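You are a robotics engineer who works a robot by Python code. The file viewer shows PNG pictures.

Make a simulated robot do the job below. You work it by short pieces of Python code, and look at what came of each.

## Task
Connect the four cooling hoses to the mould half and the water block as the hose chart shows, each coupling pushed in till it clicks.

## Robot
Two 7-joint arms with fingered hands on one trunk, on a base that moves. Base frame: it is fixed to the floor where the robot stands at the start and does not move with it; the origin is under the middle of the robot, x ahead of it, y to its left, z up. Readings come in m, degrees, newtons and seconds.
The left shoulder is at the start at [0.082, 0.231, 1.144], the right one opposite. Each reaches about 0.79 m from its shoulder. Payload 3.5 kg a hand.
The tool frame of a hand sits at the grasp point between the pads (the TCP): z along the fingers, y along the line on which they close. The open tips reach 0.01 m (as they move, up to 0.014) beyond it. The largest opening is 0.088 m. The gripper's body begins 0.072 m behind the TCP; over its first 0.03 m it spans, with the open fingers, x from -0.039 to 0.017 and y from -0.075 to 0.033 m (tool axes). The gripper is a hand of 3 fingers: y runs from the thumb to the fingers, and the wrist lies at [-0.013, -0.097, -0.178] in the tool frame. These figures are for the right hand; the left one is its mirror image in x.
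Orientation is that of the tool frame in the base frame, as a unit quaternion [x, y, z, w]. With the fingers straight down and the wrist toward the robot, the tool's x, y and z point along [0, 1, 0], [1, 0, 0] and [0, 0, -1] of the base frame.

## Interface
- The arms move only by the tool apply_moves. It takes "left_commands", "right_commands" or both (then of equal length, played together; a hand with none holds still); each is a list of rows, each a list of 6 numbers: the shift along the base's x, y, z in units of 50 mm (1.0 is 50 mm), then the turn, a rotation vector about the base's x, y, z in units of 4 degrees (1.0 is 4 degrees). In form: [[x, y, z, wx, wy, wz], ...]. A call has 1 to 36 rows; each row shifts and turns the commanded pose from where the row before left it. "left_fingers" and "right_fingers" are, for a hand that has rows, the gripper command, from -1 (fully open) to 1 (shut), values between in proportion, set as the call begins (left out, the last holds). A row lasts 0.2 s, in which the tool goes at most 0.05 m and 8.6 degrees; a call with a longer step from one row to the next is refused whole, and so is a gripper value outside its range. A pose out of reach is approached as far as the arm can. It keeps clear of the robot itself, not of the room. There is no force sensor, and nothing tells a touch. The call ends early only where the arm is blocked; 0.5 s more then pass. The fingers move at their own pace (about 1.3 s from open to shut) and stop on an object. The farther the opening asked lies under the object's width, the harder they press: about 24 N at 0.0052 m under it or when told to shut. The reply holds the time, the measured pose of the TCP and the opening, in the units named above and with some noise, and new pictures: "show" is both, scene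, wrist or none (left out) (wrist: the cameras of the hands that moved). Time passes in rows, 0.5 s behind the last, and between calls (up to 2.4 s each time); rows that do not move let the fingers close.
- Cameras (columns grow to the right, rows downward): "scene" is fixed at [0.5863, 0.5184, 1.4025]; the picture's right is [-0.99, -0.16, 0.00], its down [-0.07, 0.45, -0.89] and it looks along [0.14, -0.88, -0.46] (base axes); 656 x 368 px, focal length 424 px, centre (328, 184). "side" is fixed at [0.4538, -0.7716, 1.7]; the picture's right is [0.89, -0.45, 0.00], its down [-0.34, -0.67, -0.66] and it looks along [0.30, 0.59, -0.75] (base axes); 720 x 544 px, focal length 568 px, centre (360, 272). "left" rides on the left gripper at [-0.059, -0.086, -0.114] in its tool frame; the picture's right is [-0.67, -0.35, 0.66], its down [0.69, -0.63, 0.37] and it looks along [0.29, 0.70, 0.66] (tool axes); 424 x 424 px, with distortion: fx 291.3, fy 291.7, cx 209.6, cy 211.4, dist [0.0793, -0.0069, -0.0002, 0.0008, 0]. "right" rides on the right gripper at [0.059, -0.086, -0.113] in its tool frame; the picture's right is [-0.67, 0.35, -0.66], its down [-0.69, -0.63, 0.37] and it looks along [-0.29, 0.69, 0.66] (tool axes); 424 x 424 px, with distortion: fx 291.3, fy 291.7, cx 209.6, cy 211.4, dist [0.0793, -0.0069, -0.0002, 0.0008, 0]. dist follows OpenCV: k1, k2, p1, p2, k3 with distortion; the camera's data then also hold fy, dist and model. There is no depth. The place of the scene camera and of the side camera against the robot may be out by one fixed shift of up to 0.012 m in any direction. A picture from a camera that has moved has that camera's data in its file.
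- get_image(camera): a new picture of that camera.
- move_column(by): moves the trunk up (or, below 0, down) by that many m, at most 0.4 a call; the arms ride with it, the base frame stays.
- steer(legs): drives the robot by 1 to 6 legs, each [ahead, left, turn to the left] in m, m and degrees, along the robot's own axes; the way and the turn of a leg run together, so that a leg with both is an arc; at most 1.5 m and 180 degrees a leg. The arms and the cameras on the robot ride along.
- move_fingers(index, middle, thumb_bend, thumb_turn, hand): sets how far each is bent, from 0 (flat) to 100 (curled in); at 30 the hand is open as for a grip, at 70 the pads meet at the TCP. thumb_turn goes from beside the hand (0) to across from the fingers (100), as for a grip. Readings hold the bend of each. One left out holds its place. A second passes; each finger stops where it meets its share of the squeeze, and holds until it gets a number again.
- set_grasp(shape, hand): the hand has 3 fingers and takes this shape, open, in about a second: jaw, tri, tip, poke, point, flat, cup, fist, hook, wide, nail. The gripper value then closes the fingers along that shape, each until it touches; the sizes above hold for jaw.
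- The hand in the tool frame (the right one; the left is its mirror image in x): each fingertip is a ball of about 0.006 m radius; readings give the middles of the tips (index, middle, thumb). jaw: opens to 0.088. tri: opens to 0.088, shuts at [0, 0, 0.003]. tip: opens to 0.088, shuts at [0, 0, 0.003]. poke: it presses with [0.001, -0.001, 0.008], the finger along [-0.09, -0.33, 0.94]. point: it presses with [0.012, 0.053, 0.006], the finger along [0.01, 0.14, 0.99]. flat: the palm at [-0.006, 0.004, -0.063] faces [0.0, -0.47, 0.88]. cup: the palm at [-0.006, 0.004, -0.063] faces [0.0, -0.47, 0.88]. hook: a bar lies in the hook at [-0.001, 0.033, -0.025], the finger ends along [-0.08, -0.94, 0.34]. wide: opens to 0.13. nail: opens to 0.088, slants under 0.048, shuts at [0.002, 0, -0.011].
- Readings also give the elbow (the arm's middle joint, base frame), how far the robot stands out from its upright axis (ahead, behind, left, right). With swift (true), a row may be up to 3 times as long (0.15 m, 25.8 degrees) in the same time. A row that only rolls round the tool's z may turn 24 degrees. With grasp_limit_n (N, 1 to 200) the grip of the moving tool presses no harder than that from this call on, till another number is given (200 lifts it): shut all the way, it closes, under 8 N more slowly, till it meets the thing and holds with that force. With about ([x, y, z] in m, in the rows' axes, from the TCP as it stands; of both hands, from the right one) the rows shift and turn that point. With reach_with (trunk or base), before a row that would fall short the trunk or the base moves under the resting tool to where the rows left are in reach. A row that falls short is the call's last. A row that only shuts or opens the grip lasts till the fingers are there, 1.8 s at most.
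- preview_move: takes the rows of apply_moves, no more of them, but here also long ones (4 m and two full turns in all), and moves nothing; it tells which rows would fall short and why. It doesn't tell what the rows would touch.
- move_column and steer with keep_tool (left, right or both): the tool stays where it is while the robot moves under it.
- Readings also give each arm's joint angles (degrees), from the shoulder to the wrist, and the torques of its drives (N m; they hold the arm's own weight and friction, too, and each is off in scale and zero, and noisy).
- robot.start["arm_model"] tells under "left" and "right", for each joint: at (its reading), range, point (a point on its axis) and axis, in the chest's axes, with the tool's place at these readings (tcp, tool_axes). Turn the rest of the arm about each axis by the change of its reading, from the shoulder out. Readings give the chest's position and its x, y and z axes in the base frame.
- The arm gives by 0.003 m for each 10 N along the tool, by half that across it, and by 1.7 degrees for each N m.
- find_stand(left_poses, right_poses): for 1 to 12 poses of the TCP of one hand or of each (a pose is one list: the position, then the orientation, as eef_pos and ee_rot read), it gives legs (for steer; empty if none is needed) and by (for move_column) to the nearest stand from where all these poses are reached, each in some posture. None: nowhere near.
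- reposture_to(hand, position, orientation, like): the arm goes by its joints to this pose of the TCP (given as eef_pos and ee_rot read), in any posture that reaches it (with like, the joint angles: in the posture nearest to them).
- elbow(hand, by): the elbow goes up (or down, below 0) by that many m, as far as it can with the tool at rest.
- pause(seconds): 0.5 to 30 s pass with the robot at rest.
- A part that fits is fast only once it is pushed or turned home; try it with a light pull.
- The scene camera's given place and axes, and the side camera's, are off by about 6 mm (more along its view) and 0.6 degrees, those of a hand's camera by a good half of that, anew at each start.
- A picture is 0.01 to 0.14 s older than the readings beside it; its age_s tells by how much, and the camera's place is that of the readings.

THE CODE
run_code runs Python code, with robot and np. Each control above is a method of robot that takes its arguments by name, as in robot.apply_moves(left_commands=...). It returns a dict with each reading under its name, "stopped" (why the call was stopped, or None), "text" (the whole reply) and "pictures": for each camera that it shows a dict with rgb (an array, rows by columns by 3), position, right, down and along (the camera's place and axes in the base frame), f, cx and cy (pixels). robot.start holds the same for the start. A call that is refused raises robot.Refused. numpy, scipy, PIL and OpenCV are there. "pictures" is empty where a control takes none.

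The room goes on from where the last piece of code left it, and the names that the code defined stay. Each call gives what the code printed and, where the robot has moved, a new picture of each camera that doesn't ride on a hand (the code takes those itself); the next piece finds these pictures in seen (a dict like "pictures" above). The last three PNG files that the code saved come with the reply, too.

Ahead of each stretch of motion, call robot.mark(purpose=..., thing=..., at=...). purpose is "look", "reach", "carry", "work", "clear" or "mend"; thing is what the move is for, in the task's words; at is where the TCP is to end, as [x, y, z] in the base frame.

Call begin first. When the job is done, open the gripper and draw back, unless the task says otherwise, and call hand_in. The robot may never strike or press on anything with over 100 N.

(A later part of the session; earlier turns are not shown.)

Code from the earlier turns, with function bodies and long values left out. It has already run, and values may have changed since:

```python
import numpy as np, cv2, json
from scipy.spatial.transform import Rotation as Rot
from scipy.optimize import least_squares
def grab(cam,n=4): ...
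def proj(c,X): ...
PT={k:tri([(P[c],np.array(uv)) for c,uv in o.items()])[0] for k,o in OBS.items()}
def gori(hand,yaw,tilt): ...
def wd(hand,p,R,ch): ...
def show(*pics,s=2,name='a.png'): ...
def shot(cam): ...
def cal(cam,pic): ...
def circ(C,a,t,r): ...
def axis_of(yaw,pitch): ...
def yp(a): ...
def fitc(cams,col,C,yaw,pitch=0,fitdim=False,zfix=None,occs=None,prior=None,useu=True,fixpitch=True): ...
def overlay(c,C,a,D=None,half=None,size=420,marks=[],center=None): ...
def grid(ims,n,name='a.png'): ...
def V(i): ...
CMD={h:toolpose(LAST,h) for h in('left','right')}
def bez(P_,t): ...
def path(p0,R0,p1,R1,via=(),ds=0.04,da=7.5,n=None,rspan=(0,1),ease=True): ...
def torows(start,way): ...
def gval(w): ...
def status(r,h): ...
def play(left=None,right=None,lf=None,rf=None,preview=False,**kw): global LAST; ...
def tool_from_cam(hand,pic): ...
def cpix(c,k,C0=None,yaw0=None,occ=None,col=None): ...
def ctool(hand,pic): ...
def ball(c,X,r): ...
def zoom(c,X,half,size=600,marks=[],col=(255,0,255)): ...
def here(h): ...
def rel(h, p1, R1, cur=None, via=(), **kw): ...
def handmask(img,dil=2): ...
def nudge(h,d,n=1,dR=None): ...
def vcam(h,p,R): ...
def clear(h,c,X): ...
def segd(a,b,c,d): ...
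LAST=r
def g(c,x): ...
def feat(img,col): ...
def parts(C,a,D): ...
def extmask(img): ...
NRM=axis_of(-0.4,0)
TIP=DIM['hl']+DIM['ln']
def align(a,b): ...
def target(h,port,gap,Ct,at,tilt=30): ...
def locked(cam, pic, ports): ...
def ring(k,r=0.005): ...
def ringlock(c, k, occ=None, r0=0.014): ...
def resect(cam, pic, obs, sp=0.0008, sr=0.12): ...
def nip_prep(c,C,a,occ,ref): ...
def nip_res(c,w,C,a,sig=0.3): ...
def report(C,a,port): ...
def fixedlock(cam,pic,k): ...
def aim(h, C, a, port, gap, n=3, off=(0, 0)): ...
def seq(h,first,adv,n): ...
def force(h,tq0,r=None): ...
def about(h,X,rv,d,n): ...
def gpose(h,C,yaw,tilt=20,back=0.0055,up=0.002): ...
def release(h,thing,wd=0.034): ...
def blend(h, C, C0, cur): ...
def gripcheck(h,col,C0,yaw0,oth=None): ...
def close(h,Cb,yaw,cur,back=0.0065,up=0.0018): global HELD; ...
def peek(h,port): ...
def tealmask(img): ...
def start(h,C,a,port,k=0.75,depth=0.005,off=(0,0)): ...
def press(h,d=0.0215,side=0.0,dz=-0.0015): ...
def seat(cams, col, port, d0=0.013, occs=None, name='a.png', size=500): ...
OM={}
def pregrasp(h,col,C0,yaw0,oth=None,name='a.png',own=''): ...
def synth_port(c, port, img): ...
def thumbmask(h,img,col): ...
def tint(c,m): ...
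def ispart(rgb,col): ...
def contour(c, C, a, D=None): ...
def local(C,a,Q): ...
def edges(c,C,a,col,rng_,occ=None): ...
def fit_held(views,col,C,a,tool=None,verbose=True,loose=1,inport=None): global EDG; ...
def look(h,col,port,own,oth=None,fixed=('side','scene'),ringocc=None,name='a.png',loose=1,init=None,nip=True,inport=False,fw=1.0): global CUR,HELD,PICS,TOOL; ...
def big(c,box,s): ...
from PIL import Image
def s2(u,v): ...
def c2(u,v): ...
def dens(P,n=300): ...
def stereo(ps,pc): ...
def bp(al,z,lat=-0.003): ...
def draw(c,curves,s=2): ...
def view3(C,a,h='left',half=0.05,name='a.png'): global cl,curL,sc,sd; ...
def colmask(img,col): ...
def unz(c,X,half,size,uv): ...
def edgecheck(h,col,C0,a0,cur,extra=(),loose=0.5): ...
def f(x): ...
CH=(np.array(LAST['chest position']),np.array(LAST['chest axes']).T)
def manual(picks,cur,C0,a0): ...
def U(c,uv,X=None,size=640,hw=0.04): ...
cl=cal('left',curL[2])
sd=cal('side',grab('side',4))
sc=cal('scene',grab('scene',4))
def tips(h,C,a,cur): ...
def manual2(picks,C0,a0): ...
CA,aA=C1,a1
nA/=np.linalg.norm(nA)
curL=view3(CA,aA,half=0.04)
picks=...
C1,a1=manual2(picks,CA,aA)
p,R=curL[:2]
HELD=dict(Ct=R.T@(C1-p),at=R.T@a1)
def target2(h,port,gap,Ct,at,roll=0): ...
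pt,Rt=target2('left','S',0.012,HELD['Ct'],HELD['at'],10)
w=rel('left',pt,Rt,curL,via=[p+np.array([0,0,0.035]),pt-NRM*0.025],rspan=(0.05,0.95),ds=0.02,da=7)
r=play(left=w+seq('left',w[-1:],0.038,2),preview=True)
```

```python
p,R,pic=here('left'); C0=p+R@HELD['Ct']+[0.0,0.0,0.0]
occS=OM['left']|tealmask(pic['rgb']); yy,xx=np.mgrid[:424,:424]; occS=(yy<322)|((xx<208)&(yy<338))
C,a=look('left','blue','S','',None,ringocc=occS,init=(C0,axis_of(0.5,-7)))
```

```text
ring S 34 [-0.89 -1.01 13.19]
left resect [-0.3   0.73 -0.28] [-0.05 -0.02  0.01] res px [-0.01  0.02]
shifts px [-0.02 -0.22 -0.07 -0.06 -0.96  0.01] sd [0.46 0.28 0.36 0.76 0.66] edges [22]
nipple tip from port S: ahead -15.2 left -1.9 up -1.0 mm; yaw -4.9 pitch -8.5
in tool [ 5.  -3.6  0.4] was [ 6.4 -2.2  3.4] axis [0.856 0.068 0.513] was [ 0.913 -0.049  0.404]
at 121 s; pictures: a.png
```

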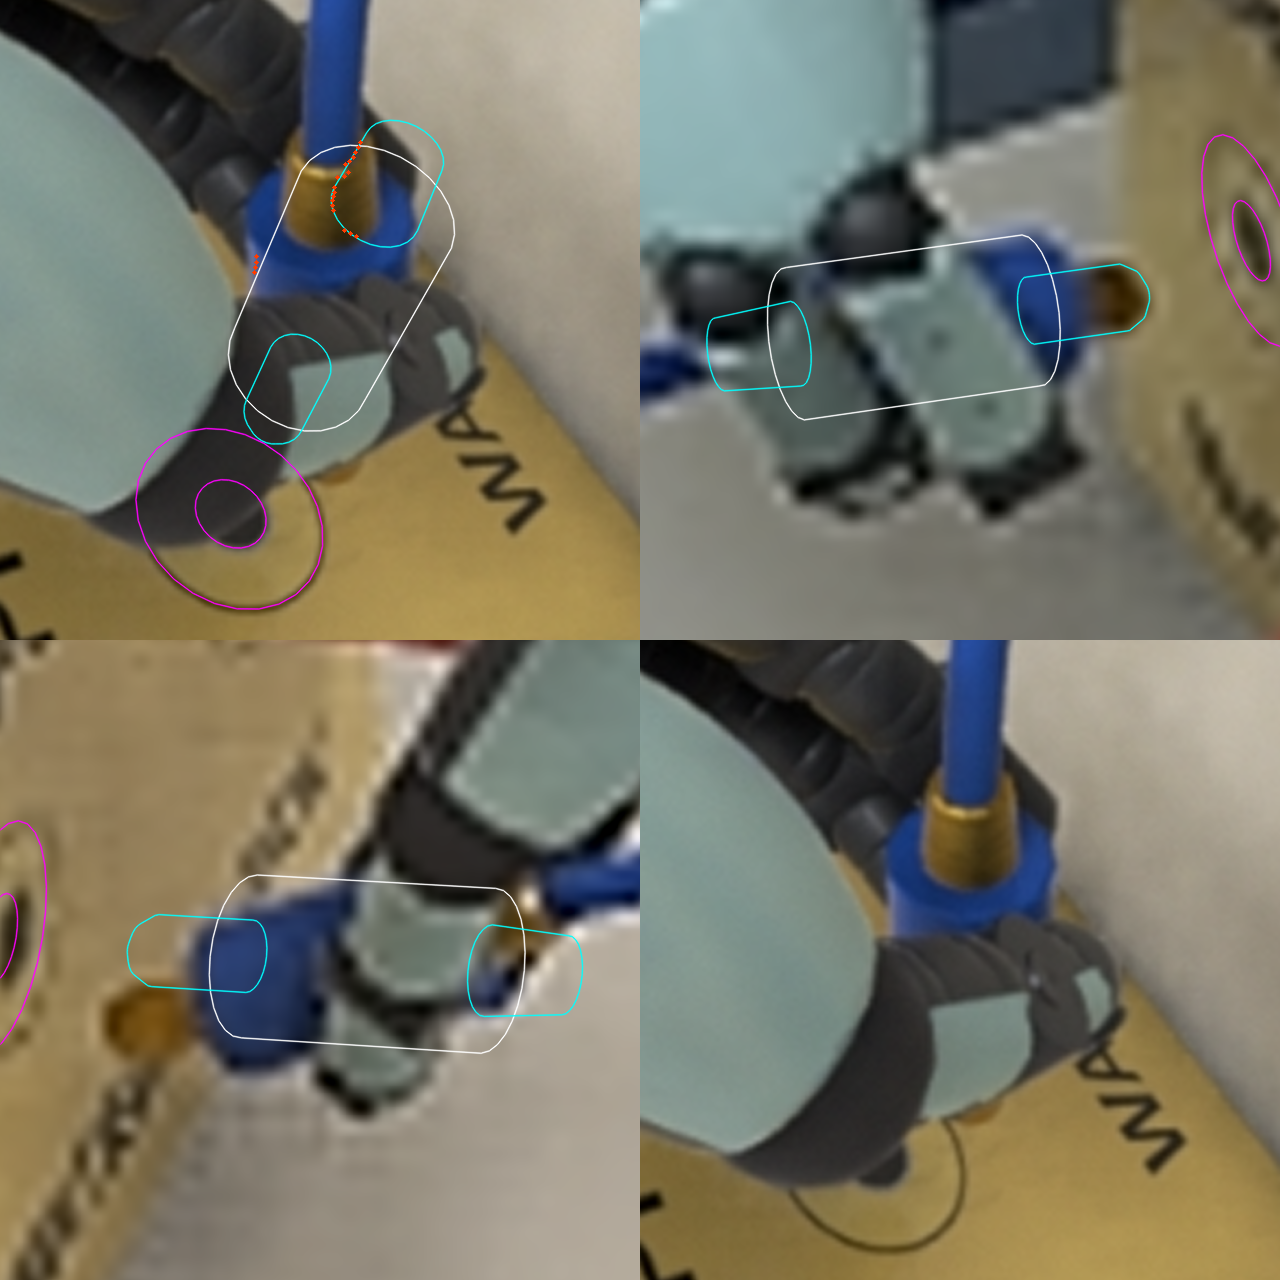

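```python
C0=p+R@np.array([0.005,-0.002,0.002])
curL=here('left'); cl=cal('left',curL[2]); sd=cal('side',grab('side',2)); sc=cal('scene',grab('scene',2))
grid([zoom(c,C0,0.04*c['f']/np.linalg.norm(C0-c['position']),640) for c in(cl,sd,sc)],3,'c.png')
show(curL[2],name='b.png'); Image.fromarray(big(sd,(240,180,470,380),5)).save('a.png')
```

```text
at 124 s; pictures: c.png, b.png, a.png
```

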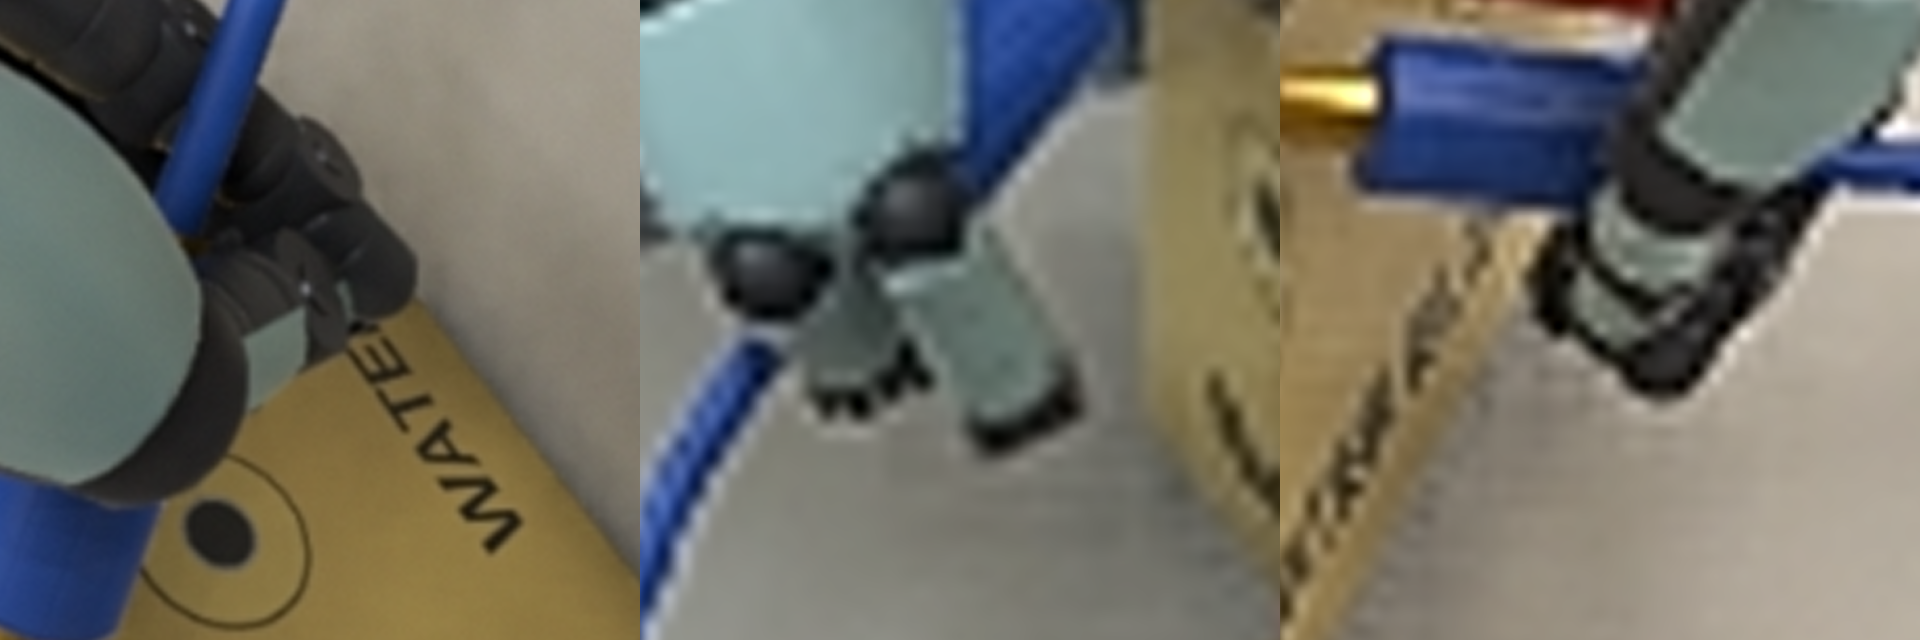

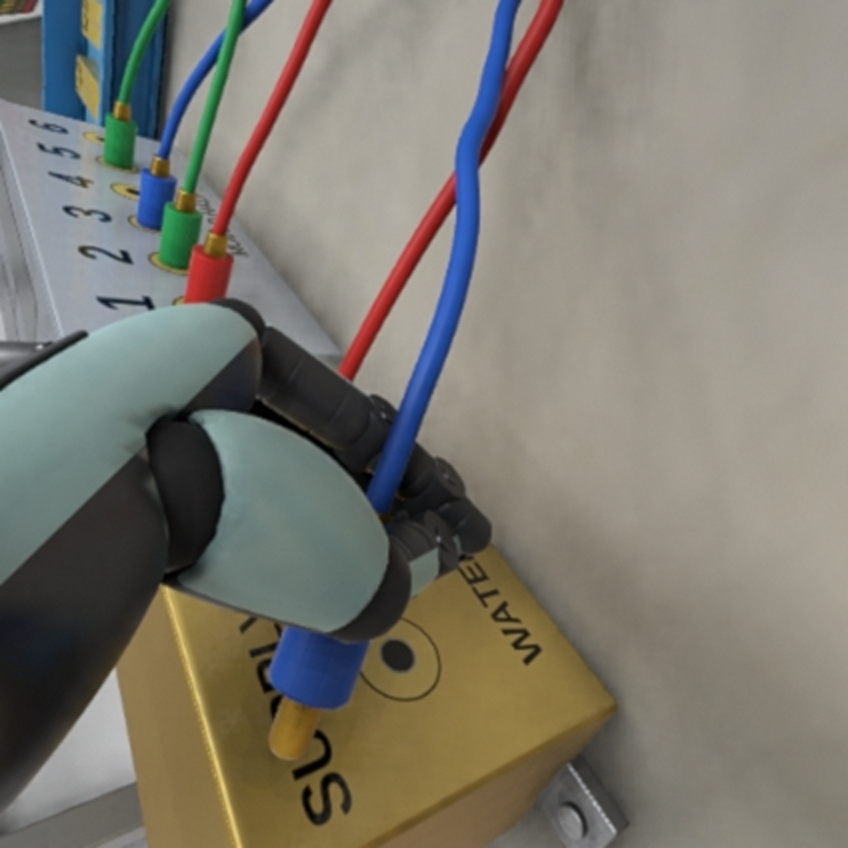

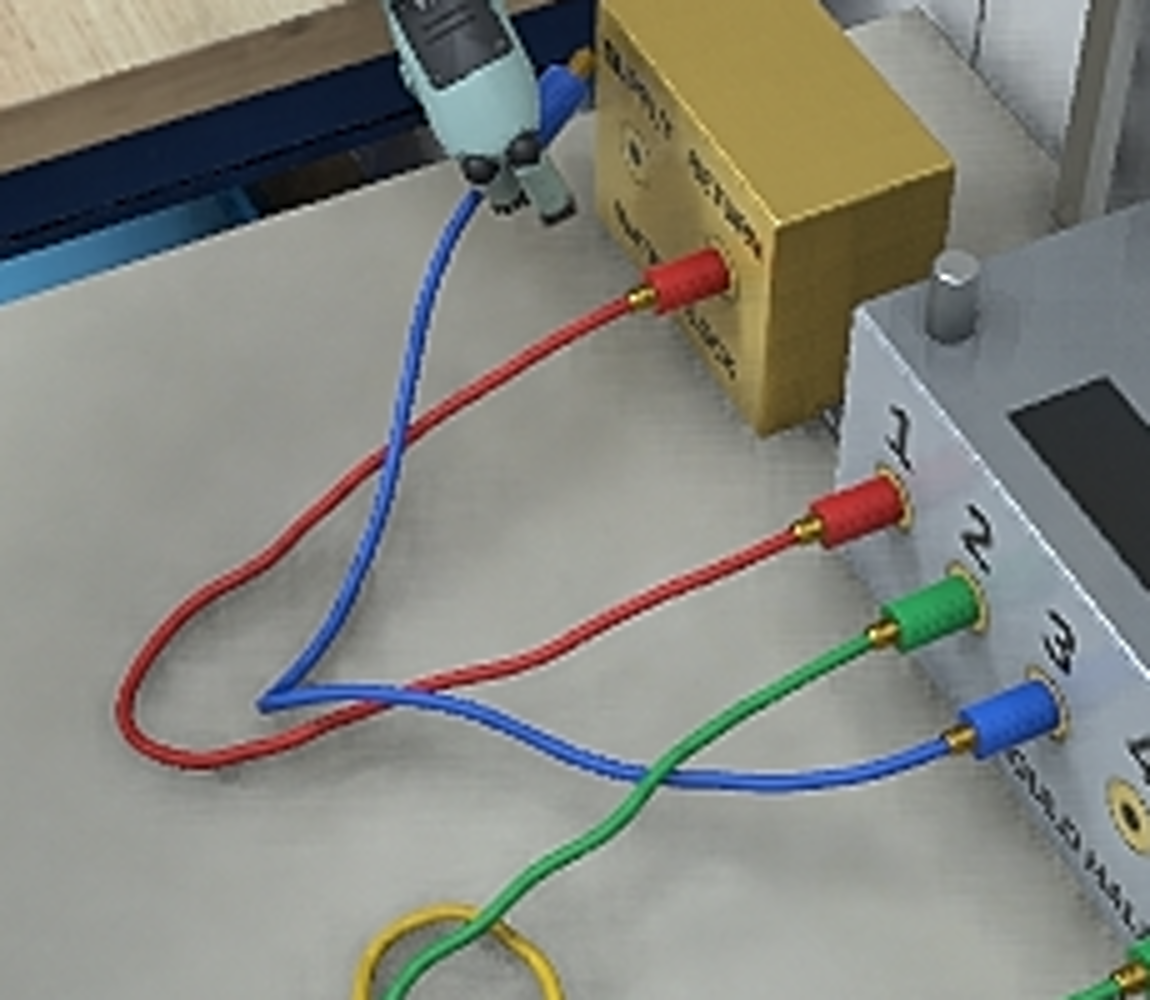

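```python
curL=here('left'); cl=cal('left',curL[2]); sd=cal('side',grab('side',2)); sc=cal('scene',grab('scene',2)); p,R=curL[:2]
picks=[(cl,0.015,np.array([155,338.]),0.5),(cl,0.027,np.array([144.5,370.]),0.5),(sc,0.015,U(sc,(92,108)),1),(sd,0.027,np.array([240+585/5,180+60/5]),1)]
x0=np.array([835,5,945,25,5.])
f=lambda x:np.concatenate([(proj(c,x[:3]/1e3+s*axis_of(x[3],x[4]))[0]-u)*w for c,s,u,w in picks]+[(x-x0)/20])
s=least_squares(f,x0); print(s.x.round(1),s.fun.round(1)); C1,a1=s.x[:3]/1e3,axis_of(*s.x[3:])
grid([overlay(c,C1,a1,size=600) for c in(cl,sd,sc)],3); print(p,R.T@(C1-p),R.T@a1)
```

```text
[835.3 -11.3 947.6  35.2  22.2] [-0.3  0.7  0.3 -0.7  0.1  0.2 -0.1 -0.2  0.  -0.8  0.1  0.5  0.9]
[ 0.82067981 -0.01460452  0.91661088] [ 0.02497225 -0.0093018  -0.02185558] [ 0.77835887 -0.62698221  0.03241577]
at 124 s; pictures: a.png
```

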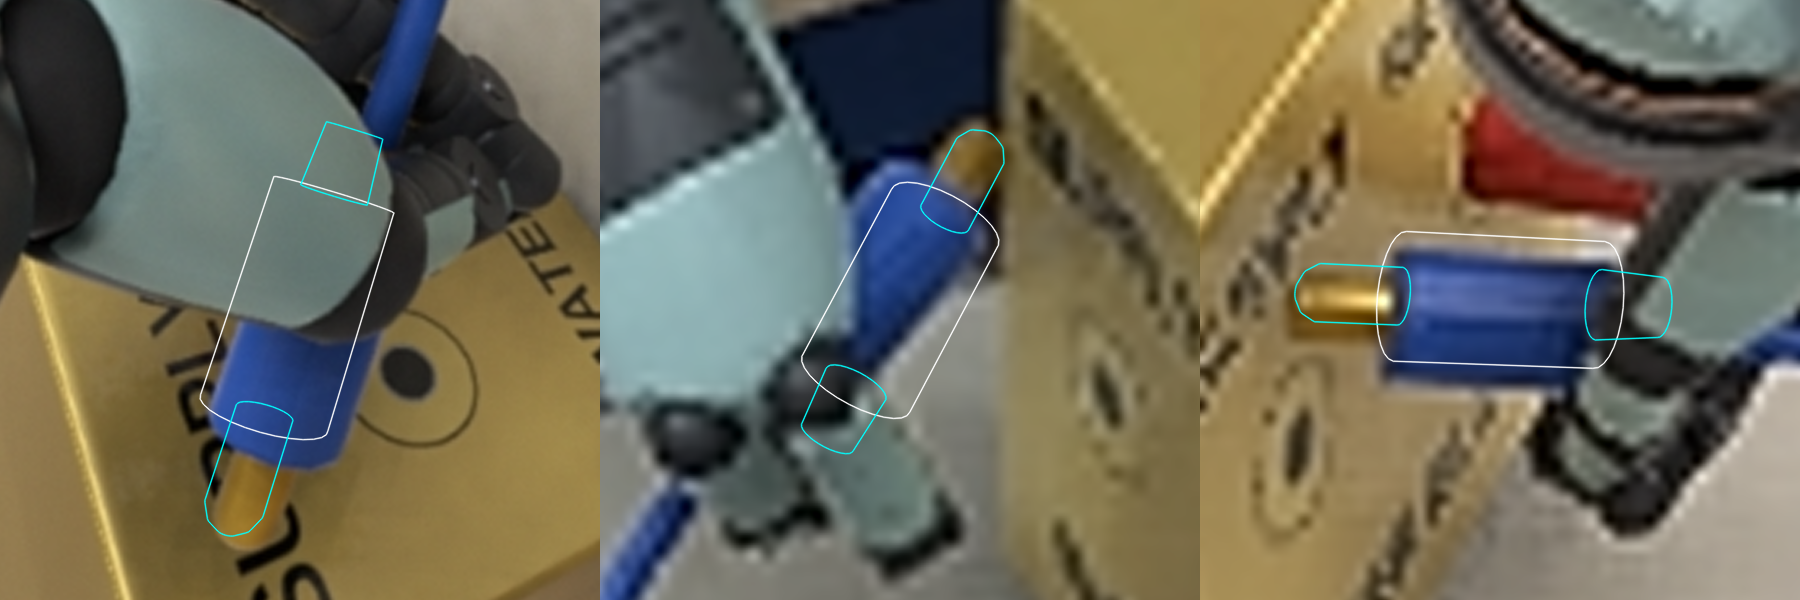

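```python
pd=np.array([0.778,-0.018,0.868]); Rd=gori('left',42,9)
w=rel('left',pd,Rd,curL,via=[np.array([0.79,-0.016,0.912])],ds=0.018,da=7); print(len(w))
r=play(left=w,preview=True)
if 'every row is in reach' in r['text']:
    robot.mark(purpose='mend',thing='blue hose coupling that worked out of the pinch: set it down',at=[float(v) for v in pd])
    play(left=w)
    curL=here('left'); show(curL[2],name='b.png')
    play(left=[CMD['left']]*3,lf=gval(0.032))
    C0=pd+axis_of(42,0)*0.022+[0,0,-0.005]
    curL=here('left'); cl=cal('left',curL[2]); sd=cal('side',grab('side',2)); sc=cal('scene',grab('scene',2))
    grid([zoom(c,C0,0.05*c['f']/np.linalg.norm(C0-c['position']),640) for c in(cl,sd,sc)],3,'c.png')
```

```text
10
every row is in reach
left fingertips at the last pose, as now bent (base frame): [[0.774, -0.018, 0.867], [0.787, -0.013, 0.867], [0.781, -0.016, 0.87]]
left t 127.1 pos [ 0.7785 -0.0153  0.8683] err mm [-1.3  3.8  1.4] deg [-0.14  0.33  0.05] w 0.0001 stop None
   q [82.2, 75.9, -86.7, 88.5, 113.8, -37.0, -17.7] tq [17.42, 4.94, 3.07, -1.49, -0.01, 0.27, 0.13] elbow [0.4503, 0.1512, 1.145] tips [[-0.0047, -0.0036, 0.0009], [0.0082, 0.0035, 0.0027], [0.0028, 0.001, -0.0014]]
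left t 128.7 pos [ 0.7784 -0.0154  0.8684] err mm [-1.4  3.7  1.5] deg [-0.14  0.34 -0.1 ] w 0.0312 stop None
   q [82.2, 75.9, -86.7, 88.5, 113.9, -37.0, -17.7] tq [16.82, 5.26, 2.82, -0.79, -0.03, 0.3, 0.14] elbow [0.4503, 0.1512, 1.145] tips [[-0.0051, 0.022, 0.004], [0.0087, 0.0214, 0.0034], [0.0008, -0.023, 0.0018]]
at 129 s; pictures: scene, side, b.png, c.png
```

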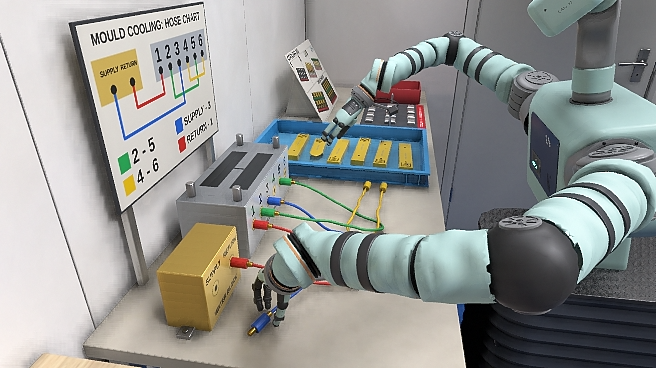

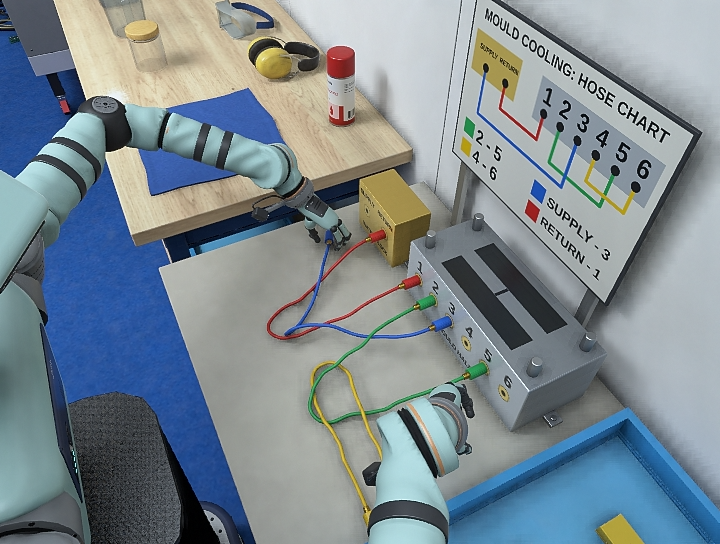

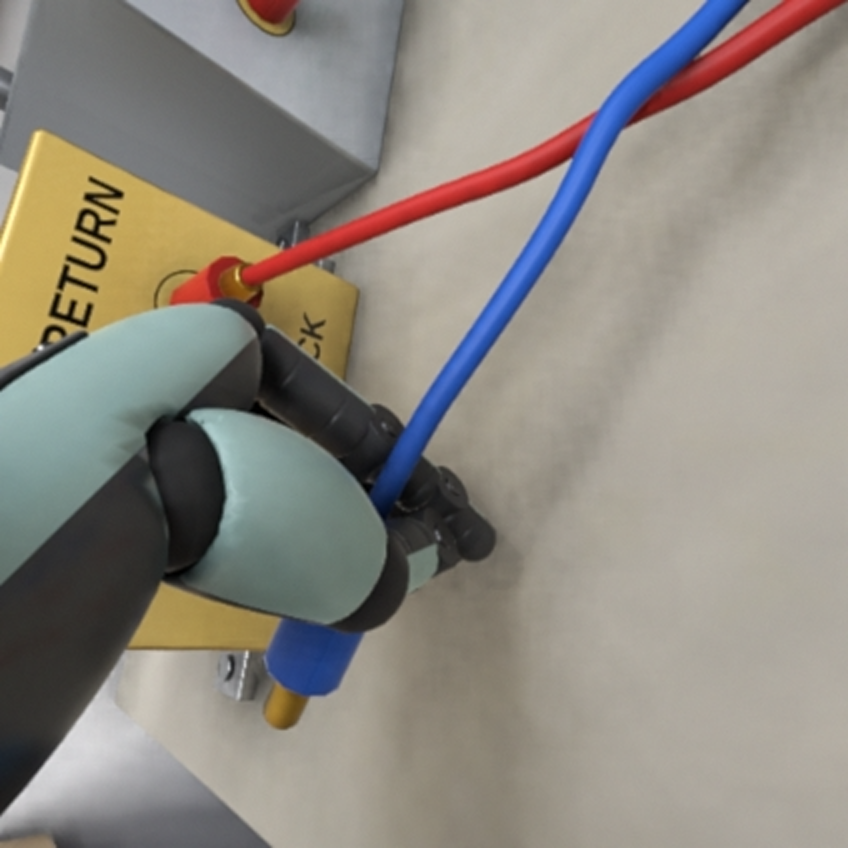

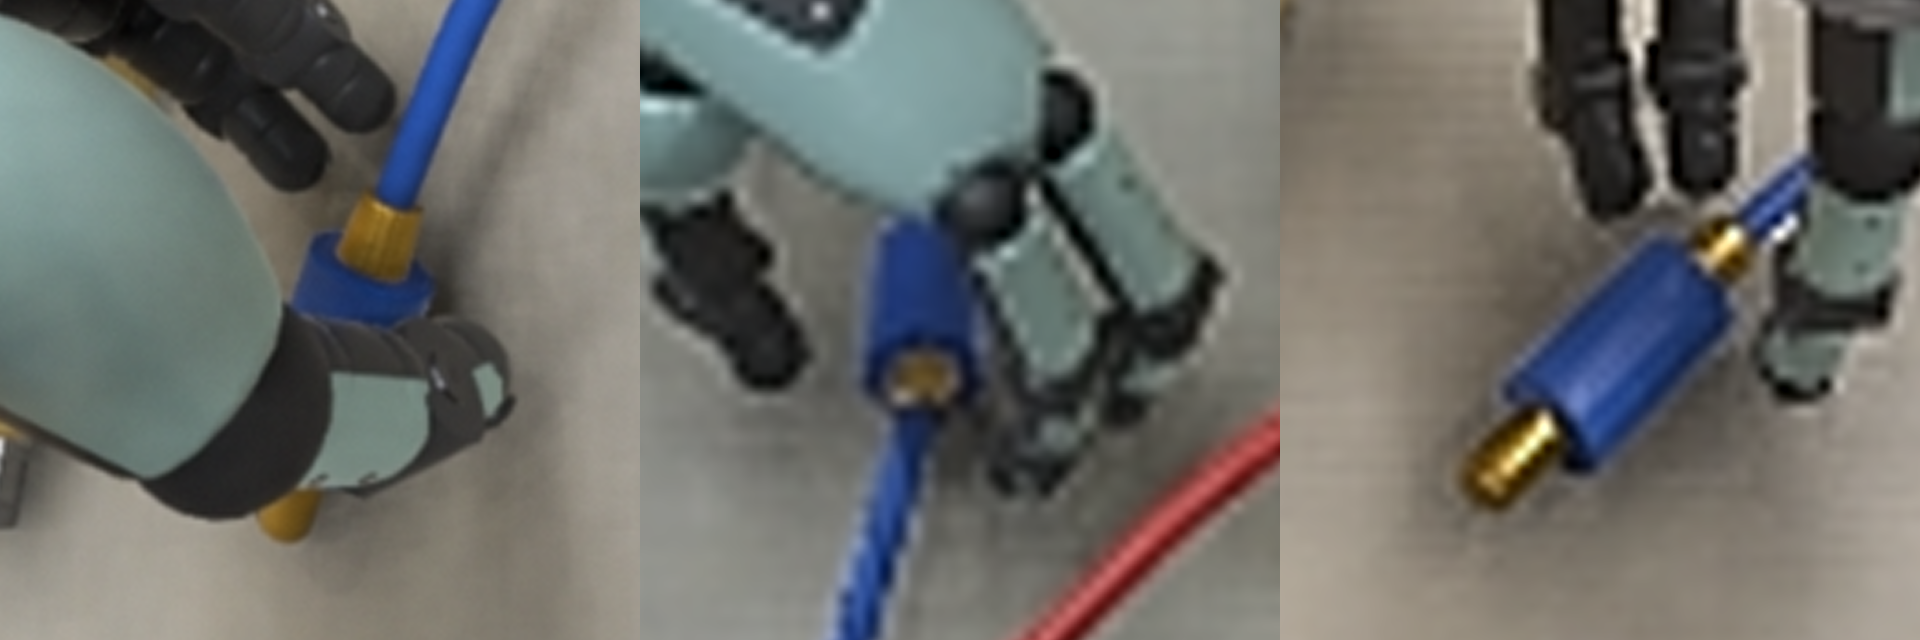

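```python
curL=here('left'); cl=cal('left',curL[2]); sd=cal('side',grab('side',3)); sc=cal('scene',grab('scene',3))
k=dict(hw=0.05)
picks=[(cl,-0.015,U(cl,(372,262),**k),0.6),(cl,-0.0245,U(cl,(397,205),**k),0.6),(cl,0.027,U(cl,(288,517),**k),0.6),(sd,-0.015,U(sd,(282,368),**k),1),(sc,0.015,U(sc,(268,423),**k),1),(sc,0.027,U(sc,(212,478),**k),1),(sc,-0.0245,U(sc,(458,236),**k),1)]
C1,a1=manual2(picks,np.array([0.79,0.005,0.863]),axis_of(60,-13)); tips('left',C1,a1,curL)
p,R=curL[:2]; Xs=[p+R@np.array(t) for t in LAST['left_fingertips']]
grid([overlay(c,C1,a1,size=640,marks=[ball(c,X,0.006) for X in Xs],half=0.04*c['f']/np.linalg.norm(C1-c['position'])) for c in(cl,sd,sc)],3)
Image.fromarray(big(sd,(240,180,470,380),5)).save('b.png')
```

```text
[789.5   1.3 862.3  62.1  -8.2] [ 0.2  0.3 -0.5 -0.2 -0.1 -0.2 -0.6  0.3  0.2 -0.1 -0.1  0.3 -0.1  0.1
 -0.1 -0.6 -0.2  0.2  0.8]
  tcp s -22.9 right -2.0 u 4.4
  index s -33.9 right 17.0 u -2.0
  middle s -21.6 right 21.2 u 2.6
  thumb s -13.7 right -23.2 u 4.0
at 129 s; pictures: a.png, b.png
```

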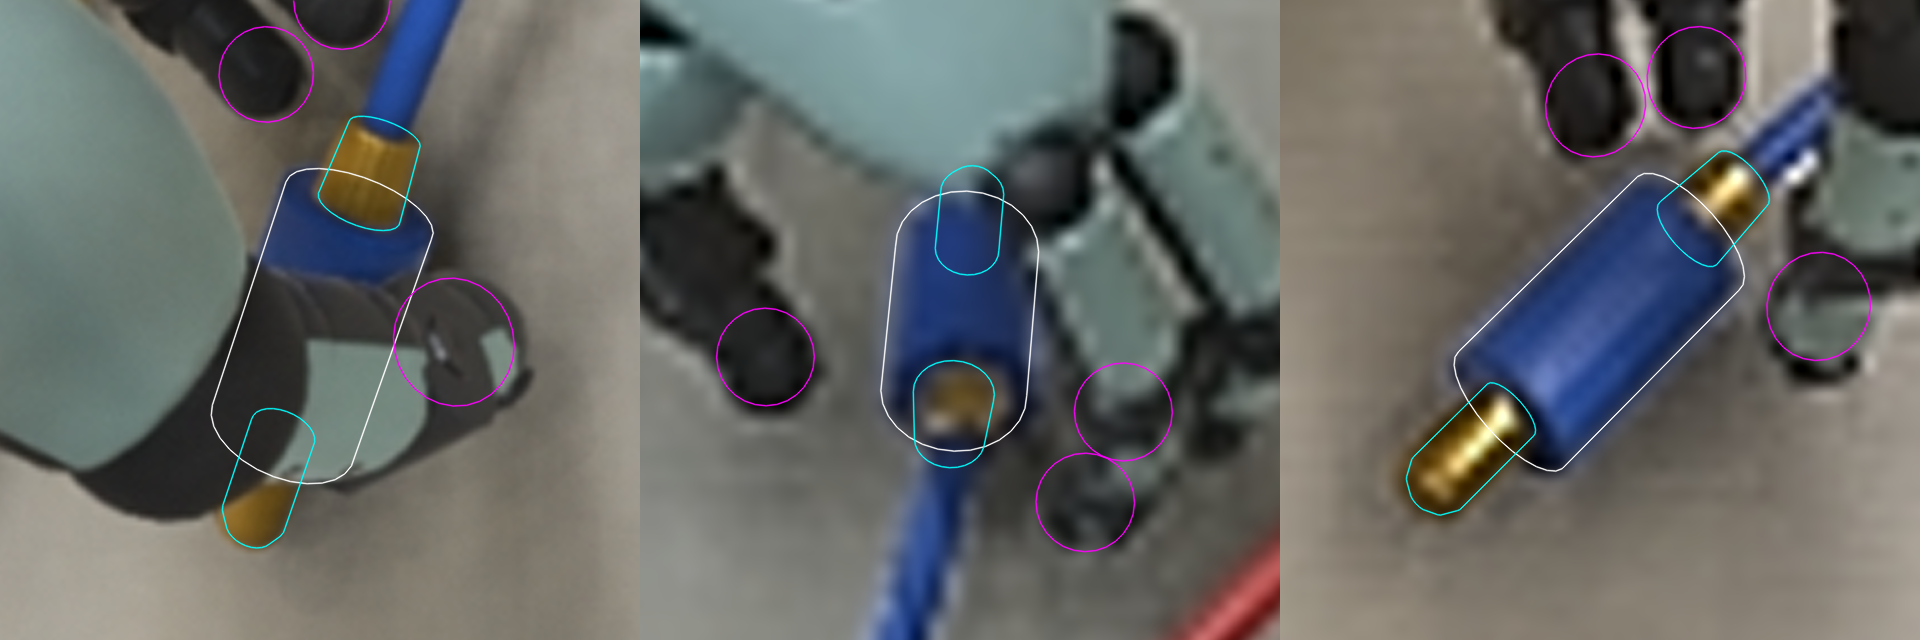

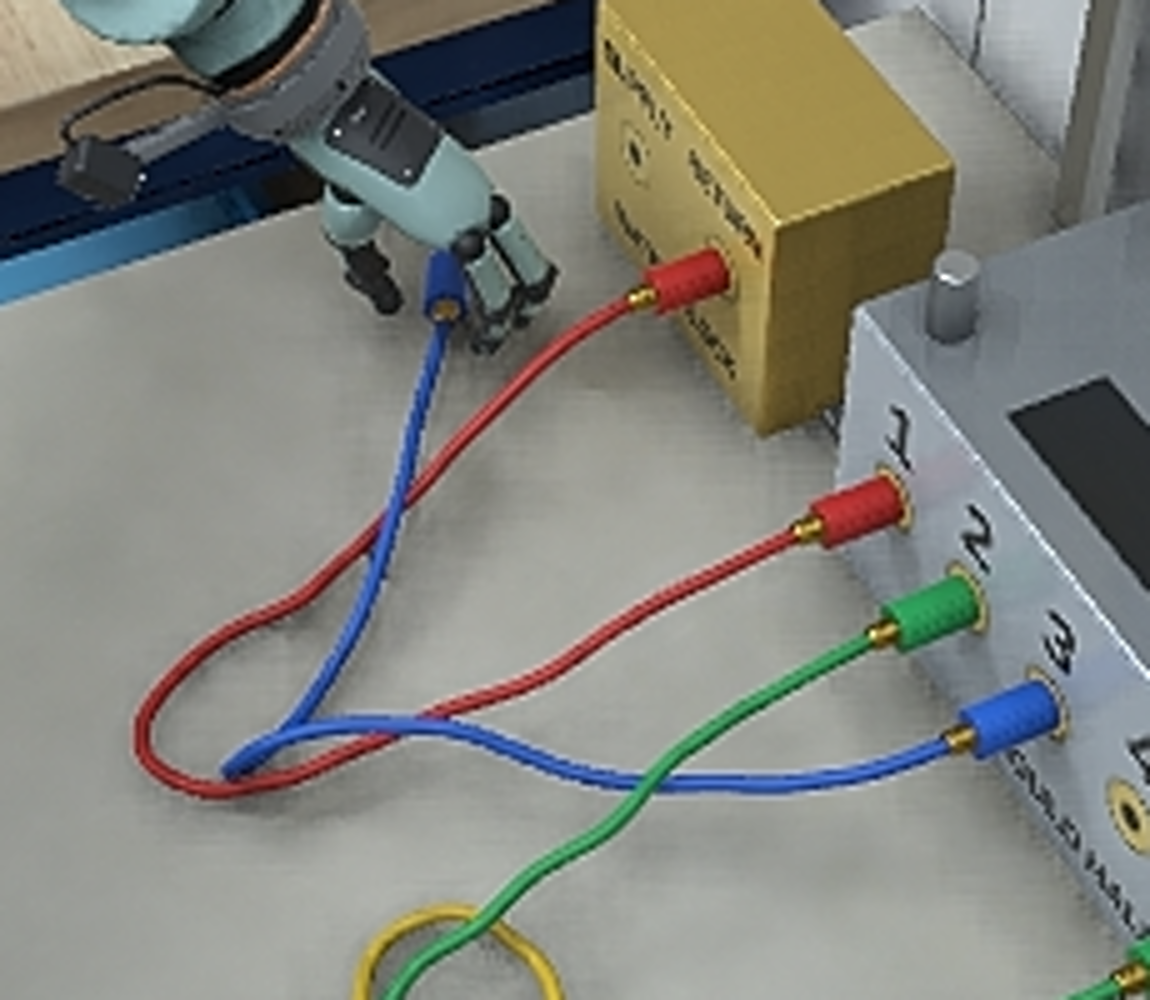

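```python
CA,aA=C1,a1; yA,pA=yp(aA); Rg=gori('left',yA,22+pA); nA=np.cross(np.cross(aA,[0,0,1.]),aA); nA/=np.linalg.norm(nA); eA=np.cross(aA,nA)
pg=CA-0.0072*aA+0.0026*nA+0.001*eA
pm=(curL[0]+np.array(LAST['left_eef_pos']))/2
w=rel('left',pg,Rg,(pm,curL[1]),n=4)
robot.mark(purpose='mend',thing='blue hose coupling: grip it level with its axis',at=[float(v) for v in pg])
play(left=w)
curL=view3(CA,aA,half=0.04); tips('left',CA,aA,curL); print('by eef'); tips('left',CA,aA,(np.array(LAST['left_eef_pos']),curL[1]))
C0=CA.copy(); grid([zoom(c,C0,0.04*c['f']/np.linalg.norm(C0-c['position']),640) for c in(cl,sd,sc)],3,'c.png')
```

```text
left t 129.8 pos [ 0.7869 -0.0053  0.8657] err mm [-2.2  2.6  2.1] deg [-0.31 -0.01 -0.25] w 0.0312 stop None
   q [87.6, 75.2, -94.5, 95.0, 75.0, -38.3, 35.6] tq [16.37, 4.62, 3.01, -1.14, -0.2, 0.12, 0.09] elbow [0.4553, 0.1482, 1.16] tips [[-0.0051, 0.022, 0.004], [0.0087, 0.0214, 0.0034], [0.0008, -0.023, 0.0018]]
[ 0.7862 -0.0058  0.8642]
  tcp s -8.0 right 0.4 u 0.8
  index s -11.3 right 22.4 u -4.7
  middle s 1.3 right 21.8 u 1.0
  thumb s -6.6 right -22.6 u -0.6
by eef
  tcp s -7.4 right 0.7 u 2.4
  index s -10.7 right 22.7 u -3.1
  middle s 1.8 right 22.2 u 2.5
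  thumb s -6.0 right -22.3 u 1.0
at 130 s; pictures: scene, side, a.png, c.png
```

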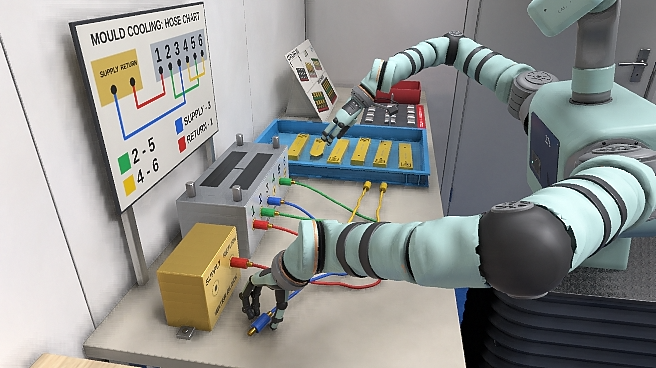

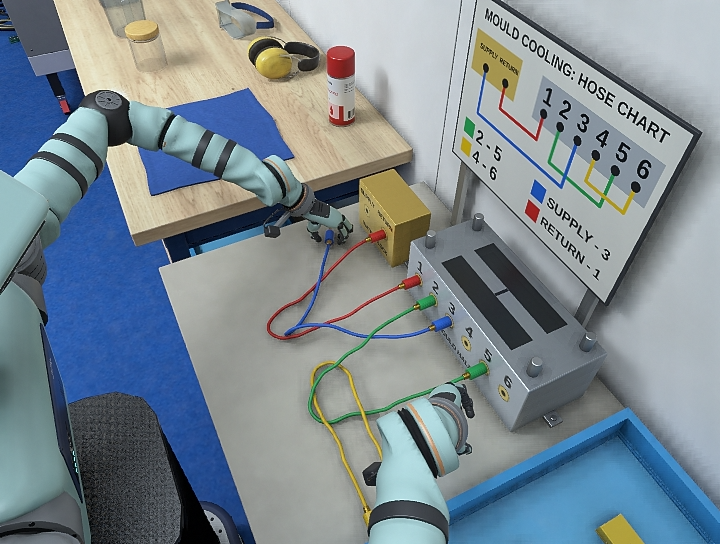

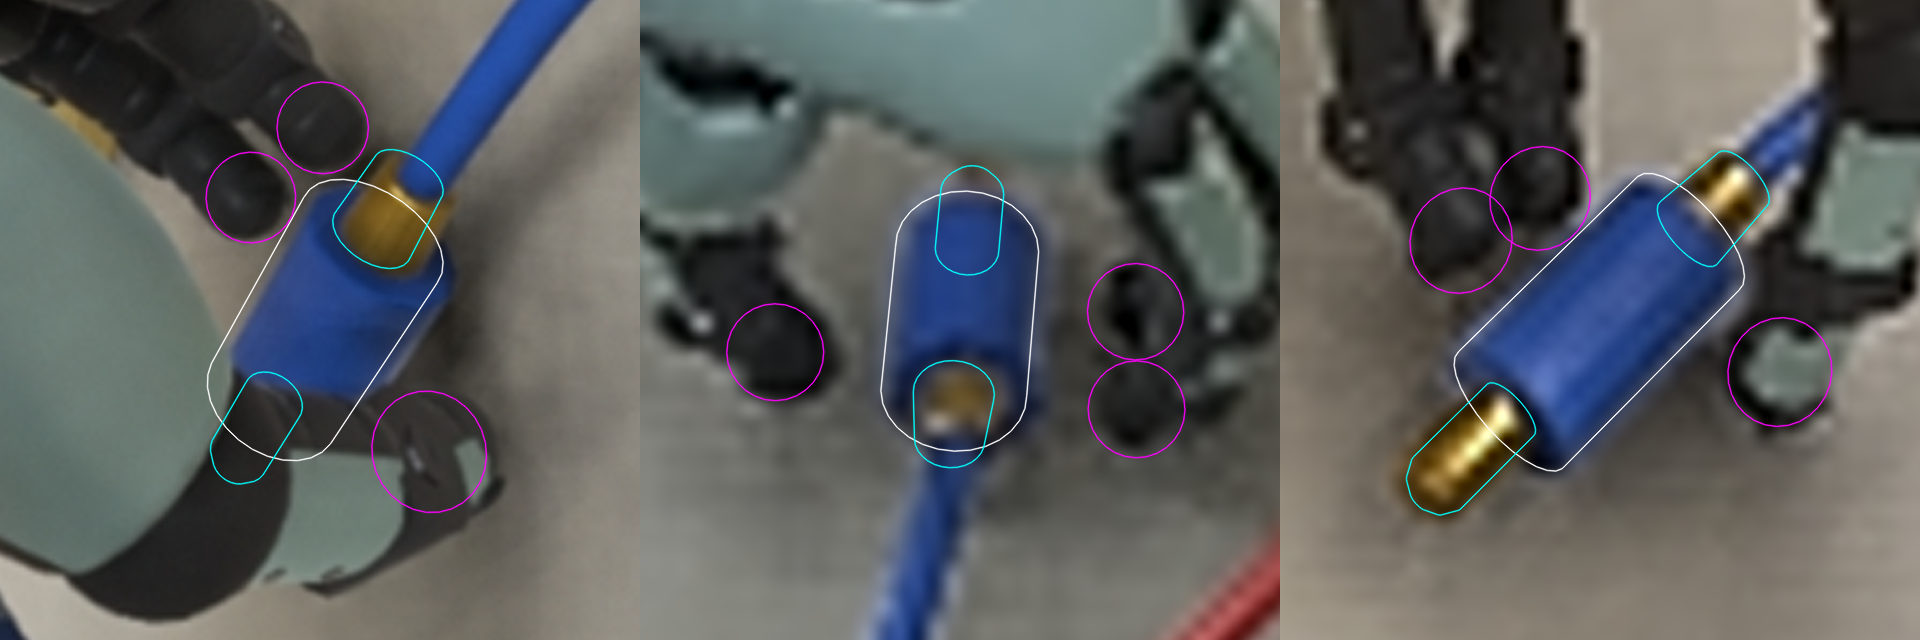

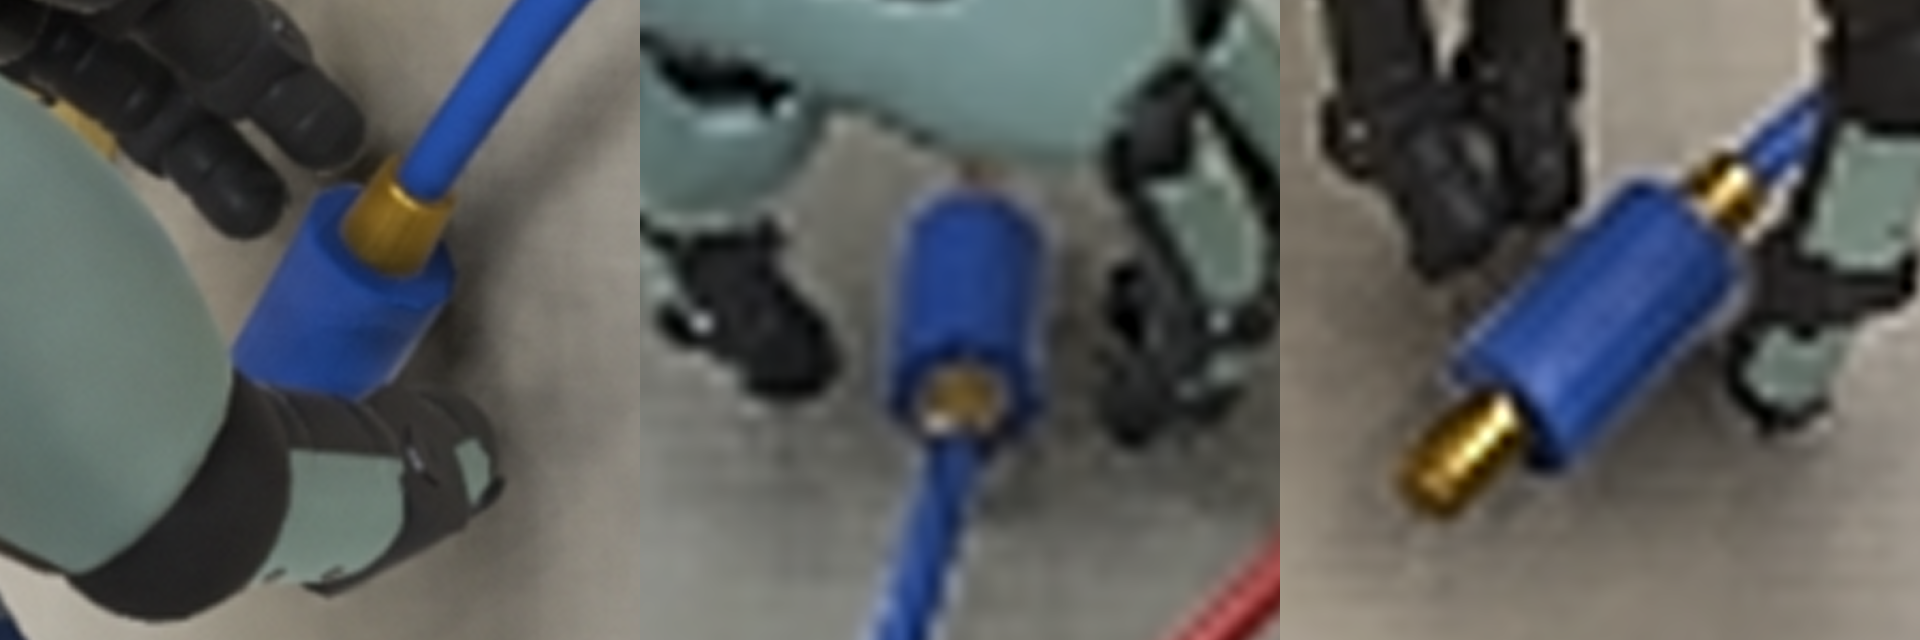

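```python
def handfix(h,cur,picks,C,a):
    p,R=cur[:2]; c=cal(h,cur[2]); pe=np.array(LAST[h+'_eef_pos'])
    def f(d):
        c2=dict(c,position=c['position']+d/1e3)
        return np.concatenate([(proj(c2,C+s*a)[0]-u)/0.8 for s,u in picks]+[d/1.0,((p-pe)*1e3+d)/0.8])
    s=least_squares(f,np.zeros(3)); print('hand shift',s.x.round(1),s.fun.round(1)); return p+s.x/1e3,R,cur[2]
cur2=handfix('left',curL,[(-0.015,U(cl,(383,246))),(-0.0245,U(cl,(420,186)))],CA,aA); tips('left',CA,aA,cur2)
```

```text
hand shift [ 0.9 -0.6  1.2] [-0.  -0.7 -0.2 -0.3  0.9 -0.6  1.2  0.3 -1.4 -0.4]
  tcp s -8.3 right 1.5 u 2.0
  index s -11.6 right 23.5 u -3.6
  middle s 1.0 right 22.9 u 2.1
  thumb s -6.8 right -21.5 u 0.6
at 130 s; pictures: none, as the robot has not moved
```

```python
mv=aA*0.001+nA*0.0008
w=nudge('left',mv); play(left=w+w+w,lf=1.0)
p,R=cur2[0]+mv,cur2[1]; HELD=dict(Ct=R.T@(CA-p),at=R.T@aA); HELD['Ct'][1]=-0.002; at=HELD['at']+[0,-0.05,0.03]; HELD['at']=at/np.linalg.norm(at); print(HELD)
pic0=shot('left')
if 0.011<LAST['left_width']<0.019:
    pt,Rt=target2('left','S',0.009,HELD['Ct'],HELD['at'],11)
    w=rel('left',pt,Rt,(p,R),via=[p+np.array([0,0,0.035]),pt-NRM*0.02],rspan=(0.05,0.95),ds=0.022,da=8)
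    robot.mark(purpose='carry',thing='blue hose coupling to SUPPLY',at=[float(v) for v in pt])
    play(left=w); TQ0=np.array(LAST['left_joint torques'])
    curL=here('left'); sd=cal('side',grab('side',2)); sc=cal('scene',grab('scene',2)); cl=cal('left',curL[2]); p,R=curL[:2]
    C0,a0=p+R@HELD['Ct'],R@HELD['at']
    grid([overlay(c,C0,a0,size=640,half=0.04*c['f']/np.linalg.norm(C0-c['position']),marks=[ring('S')]) for c in(cl,sd,sc)],3)
    grid([zoom(c,C0,0.04*c['f']/np.linalg.norm(C0-c['position']),640) for c in(cl,sd,sc)],3,'c.png')
    show(pic0,curL[2],name='b.png')
```

```text
left t 130.9 pos [ 0.7865 -0.0037  0.8665] err mm [-3.1  3.3  2.3] deg [-0.31 -0.01 -0.25] w 0.0154 stop None
   q [87.6, 75.4, -94.5, 94.9, 75.3, -38.2, 35.0] tq [16.46, 4.14, 2.37, -1.76, -0.11, 0.16, 0.17] elbow [0.4564, 0.146, 1.1596] tips [[-0.0049, 0.0126, 0.0045], [0.0087, 0.0115, 0.0027], [0.0007, -0.0155, 0.0035]]
{'Ct': array([ 0.0057235 , -0.002     ,  0.00530556]), 'at': array([ 0.91631625, -0.05147141,  0.39713375])}
left t 133.8 pos [ 0.8238 -0.013   0.9174] err mm [-2.1  2.7  1.6] deg [-0.32 -0.18 -0.09] w 0.0117 stop None
   q [83.7, 66.2, -75.9, 67.0, 139.0, -67.4, -74.6] tq [20.07, 6.44, 2.17, -1.0, 0.01, 0.25, 0.17] elbow [0.4834, 0.1184, 1.1365] tips [[-0.0045, 0.0122, 0.0029], [0.0089, 0.01, 0.0021], [-0.0026, -0.0135, 0.0024]]
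at 134 s; pictures: scene, side, a.png, c.png, b.png
```

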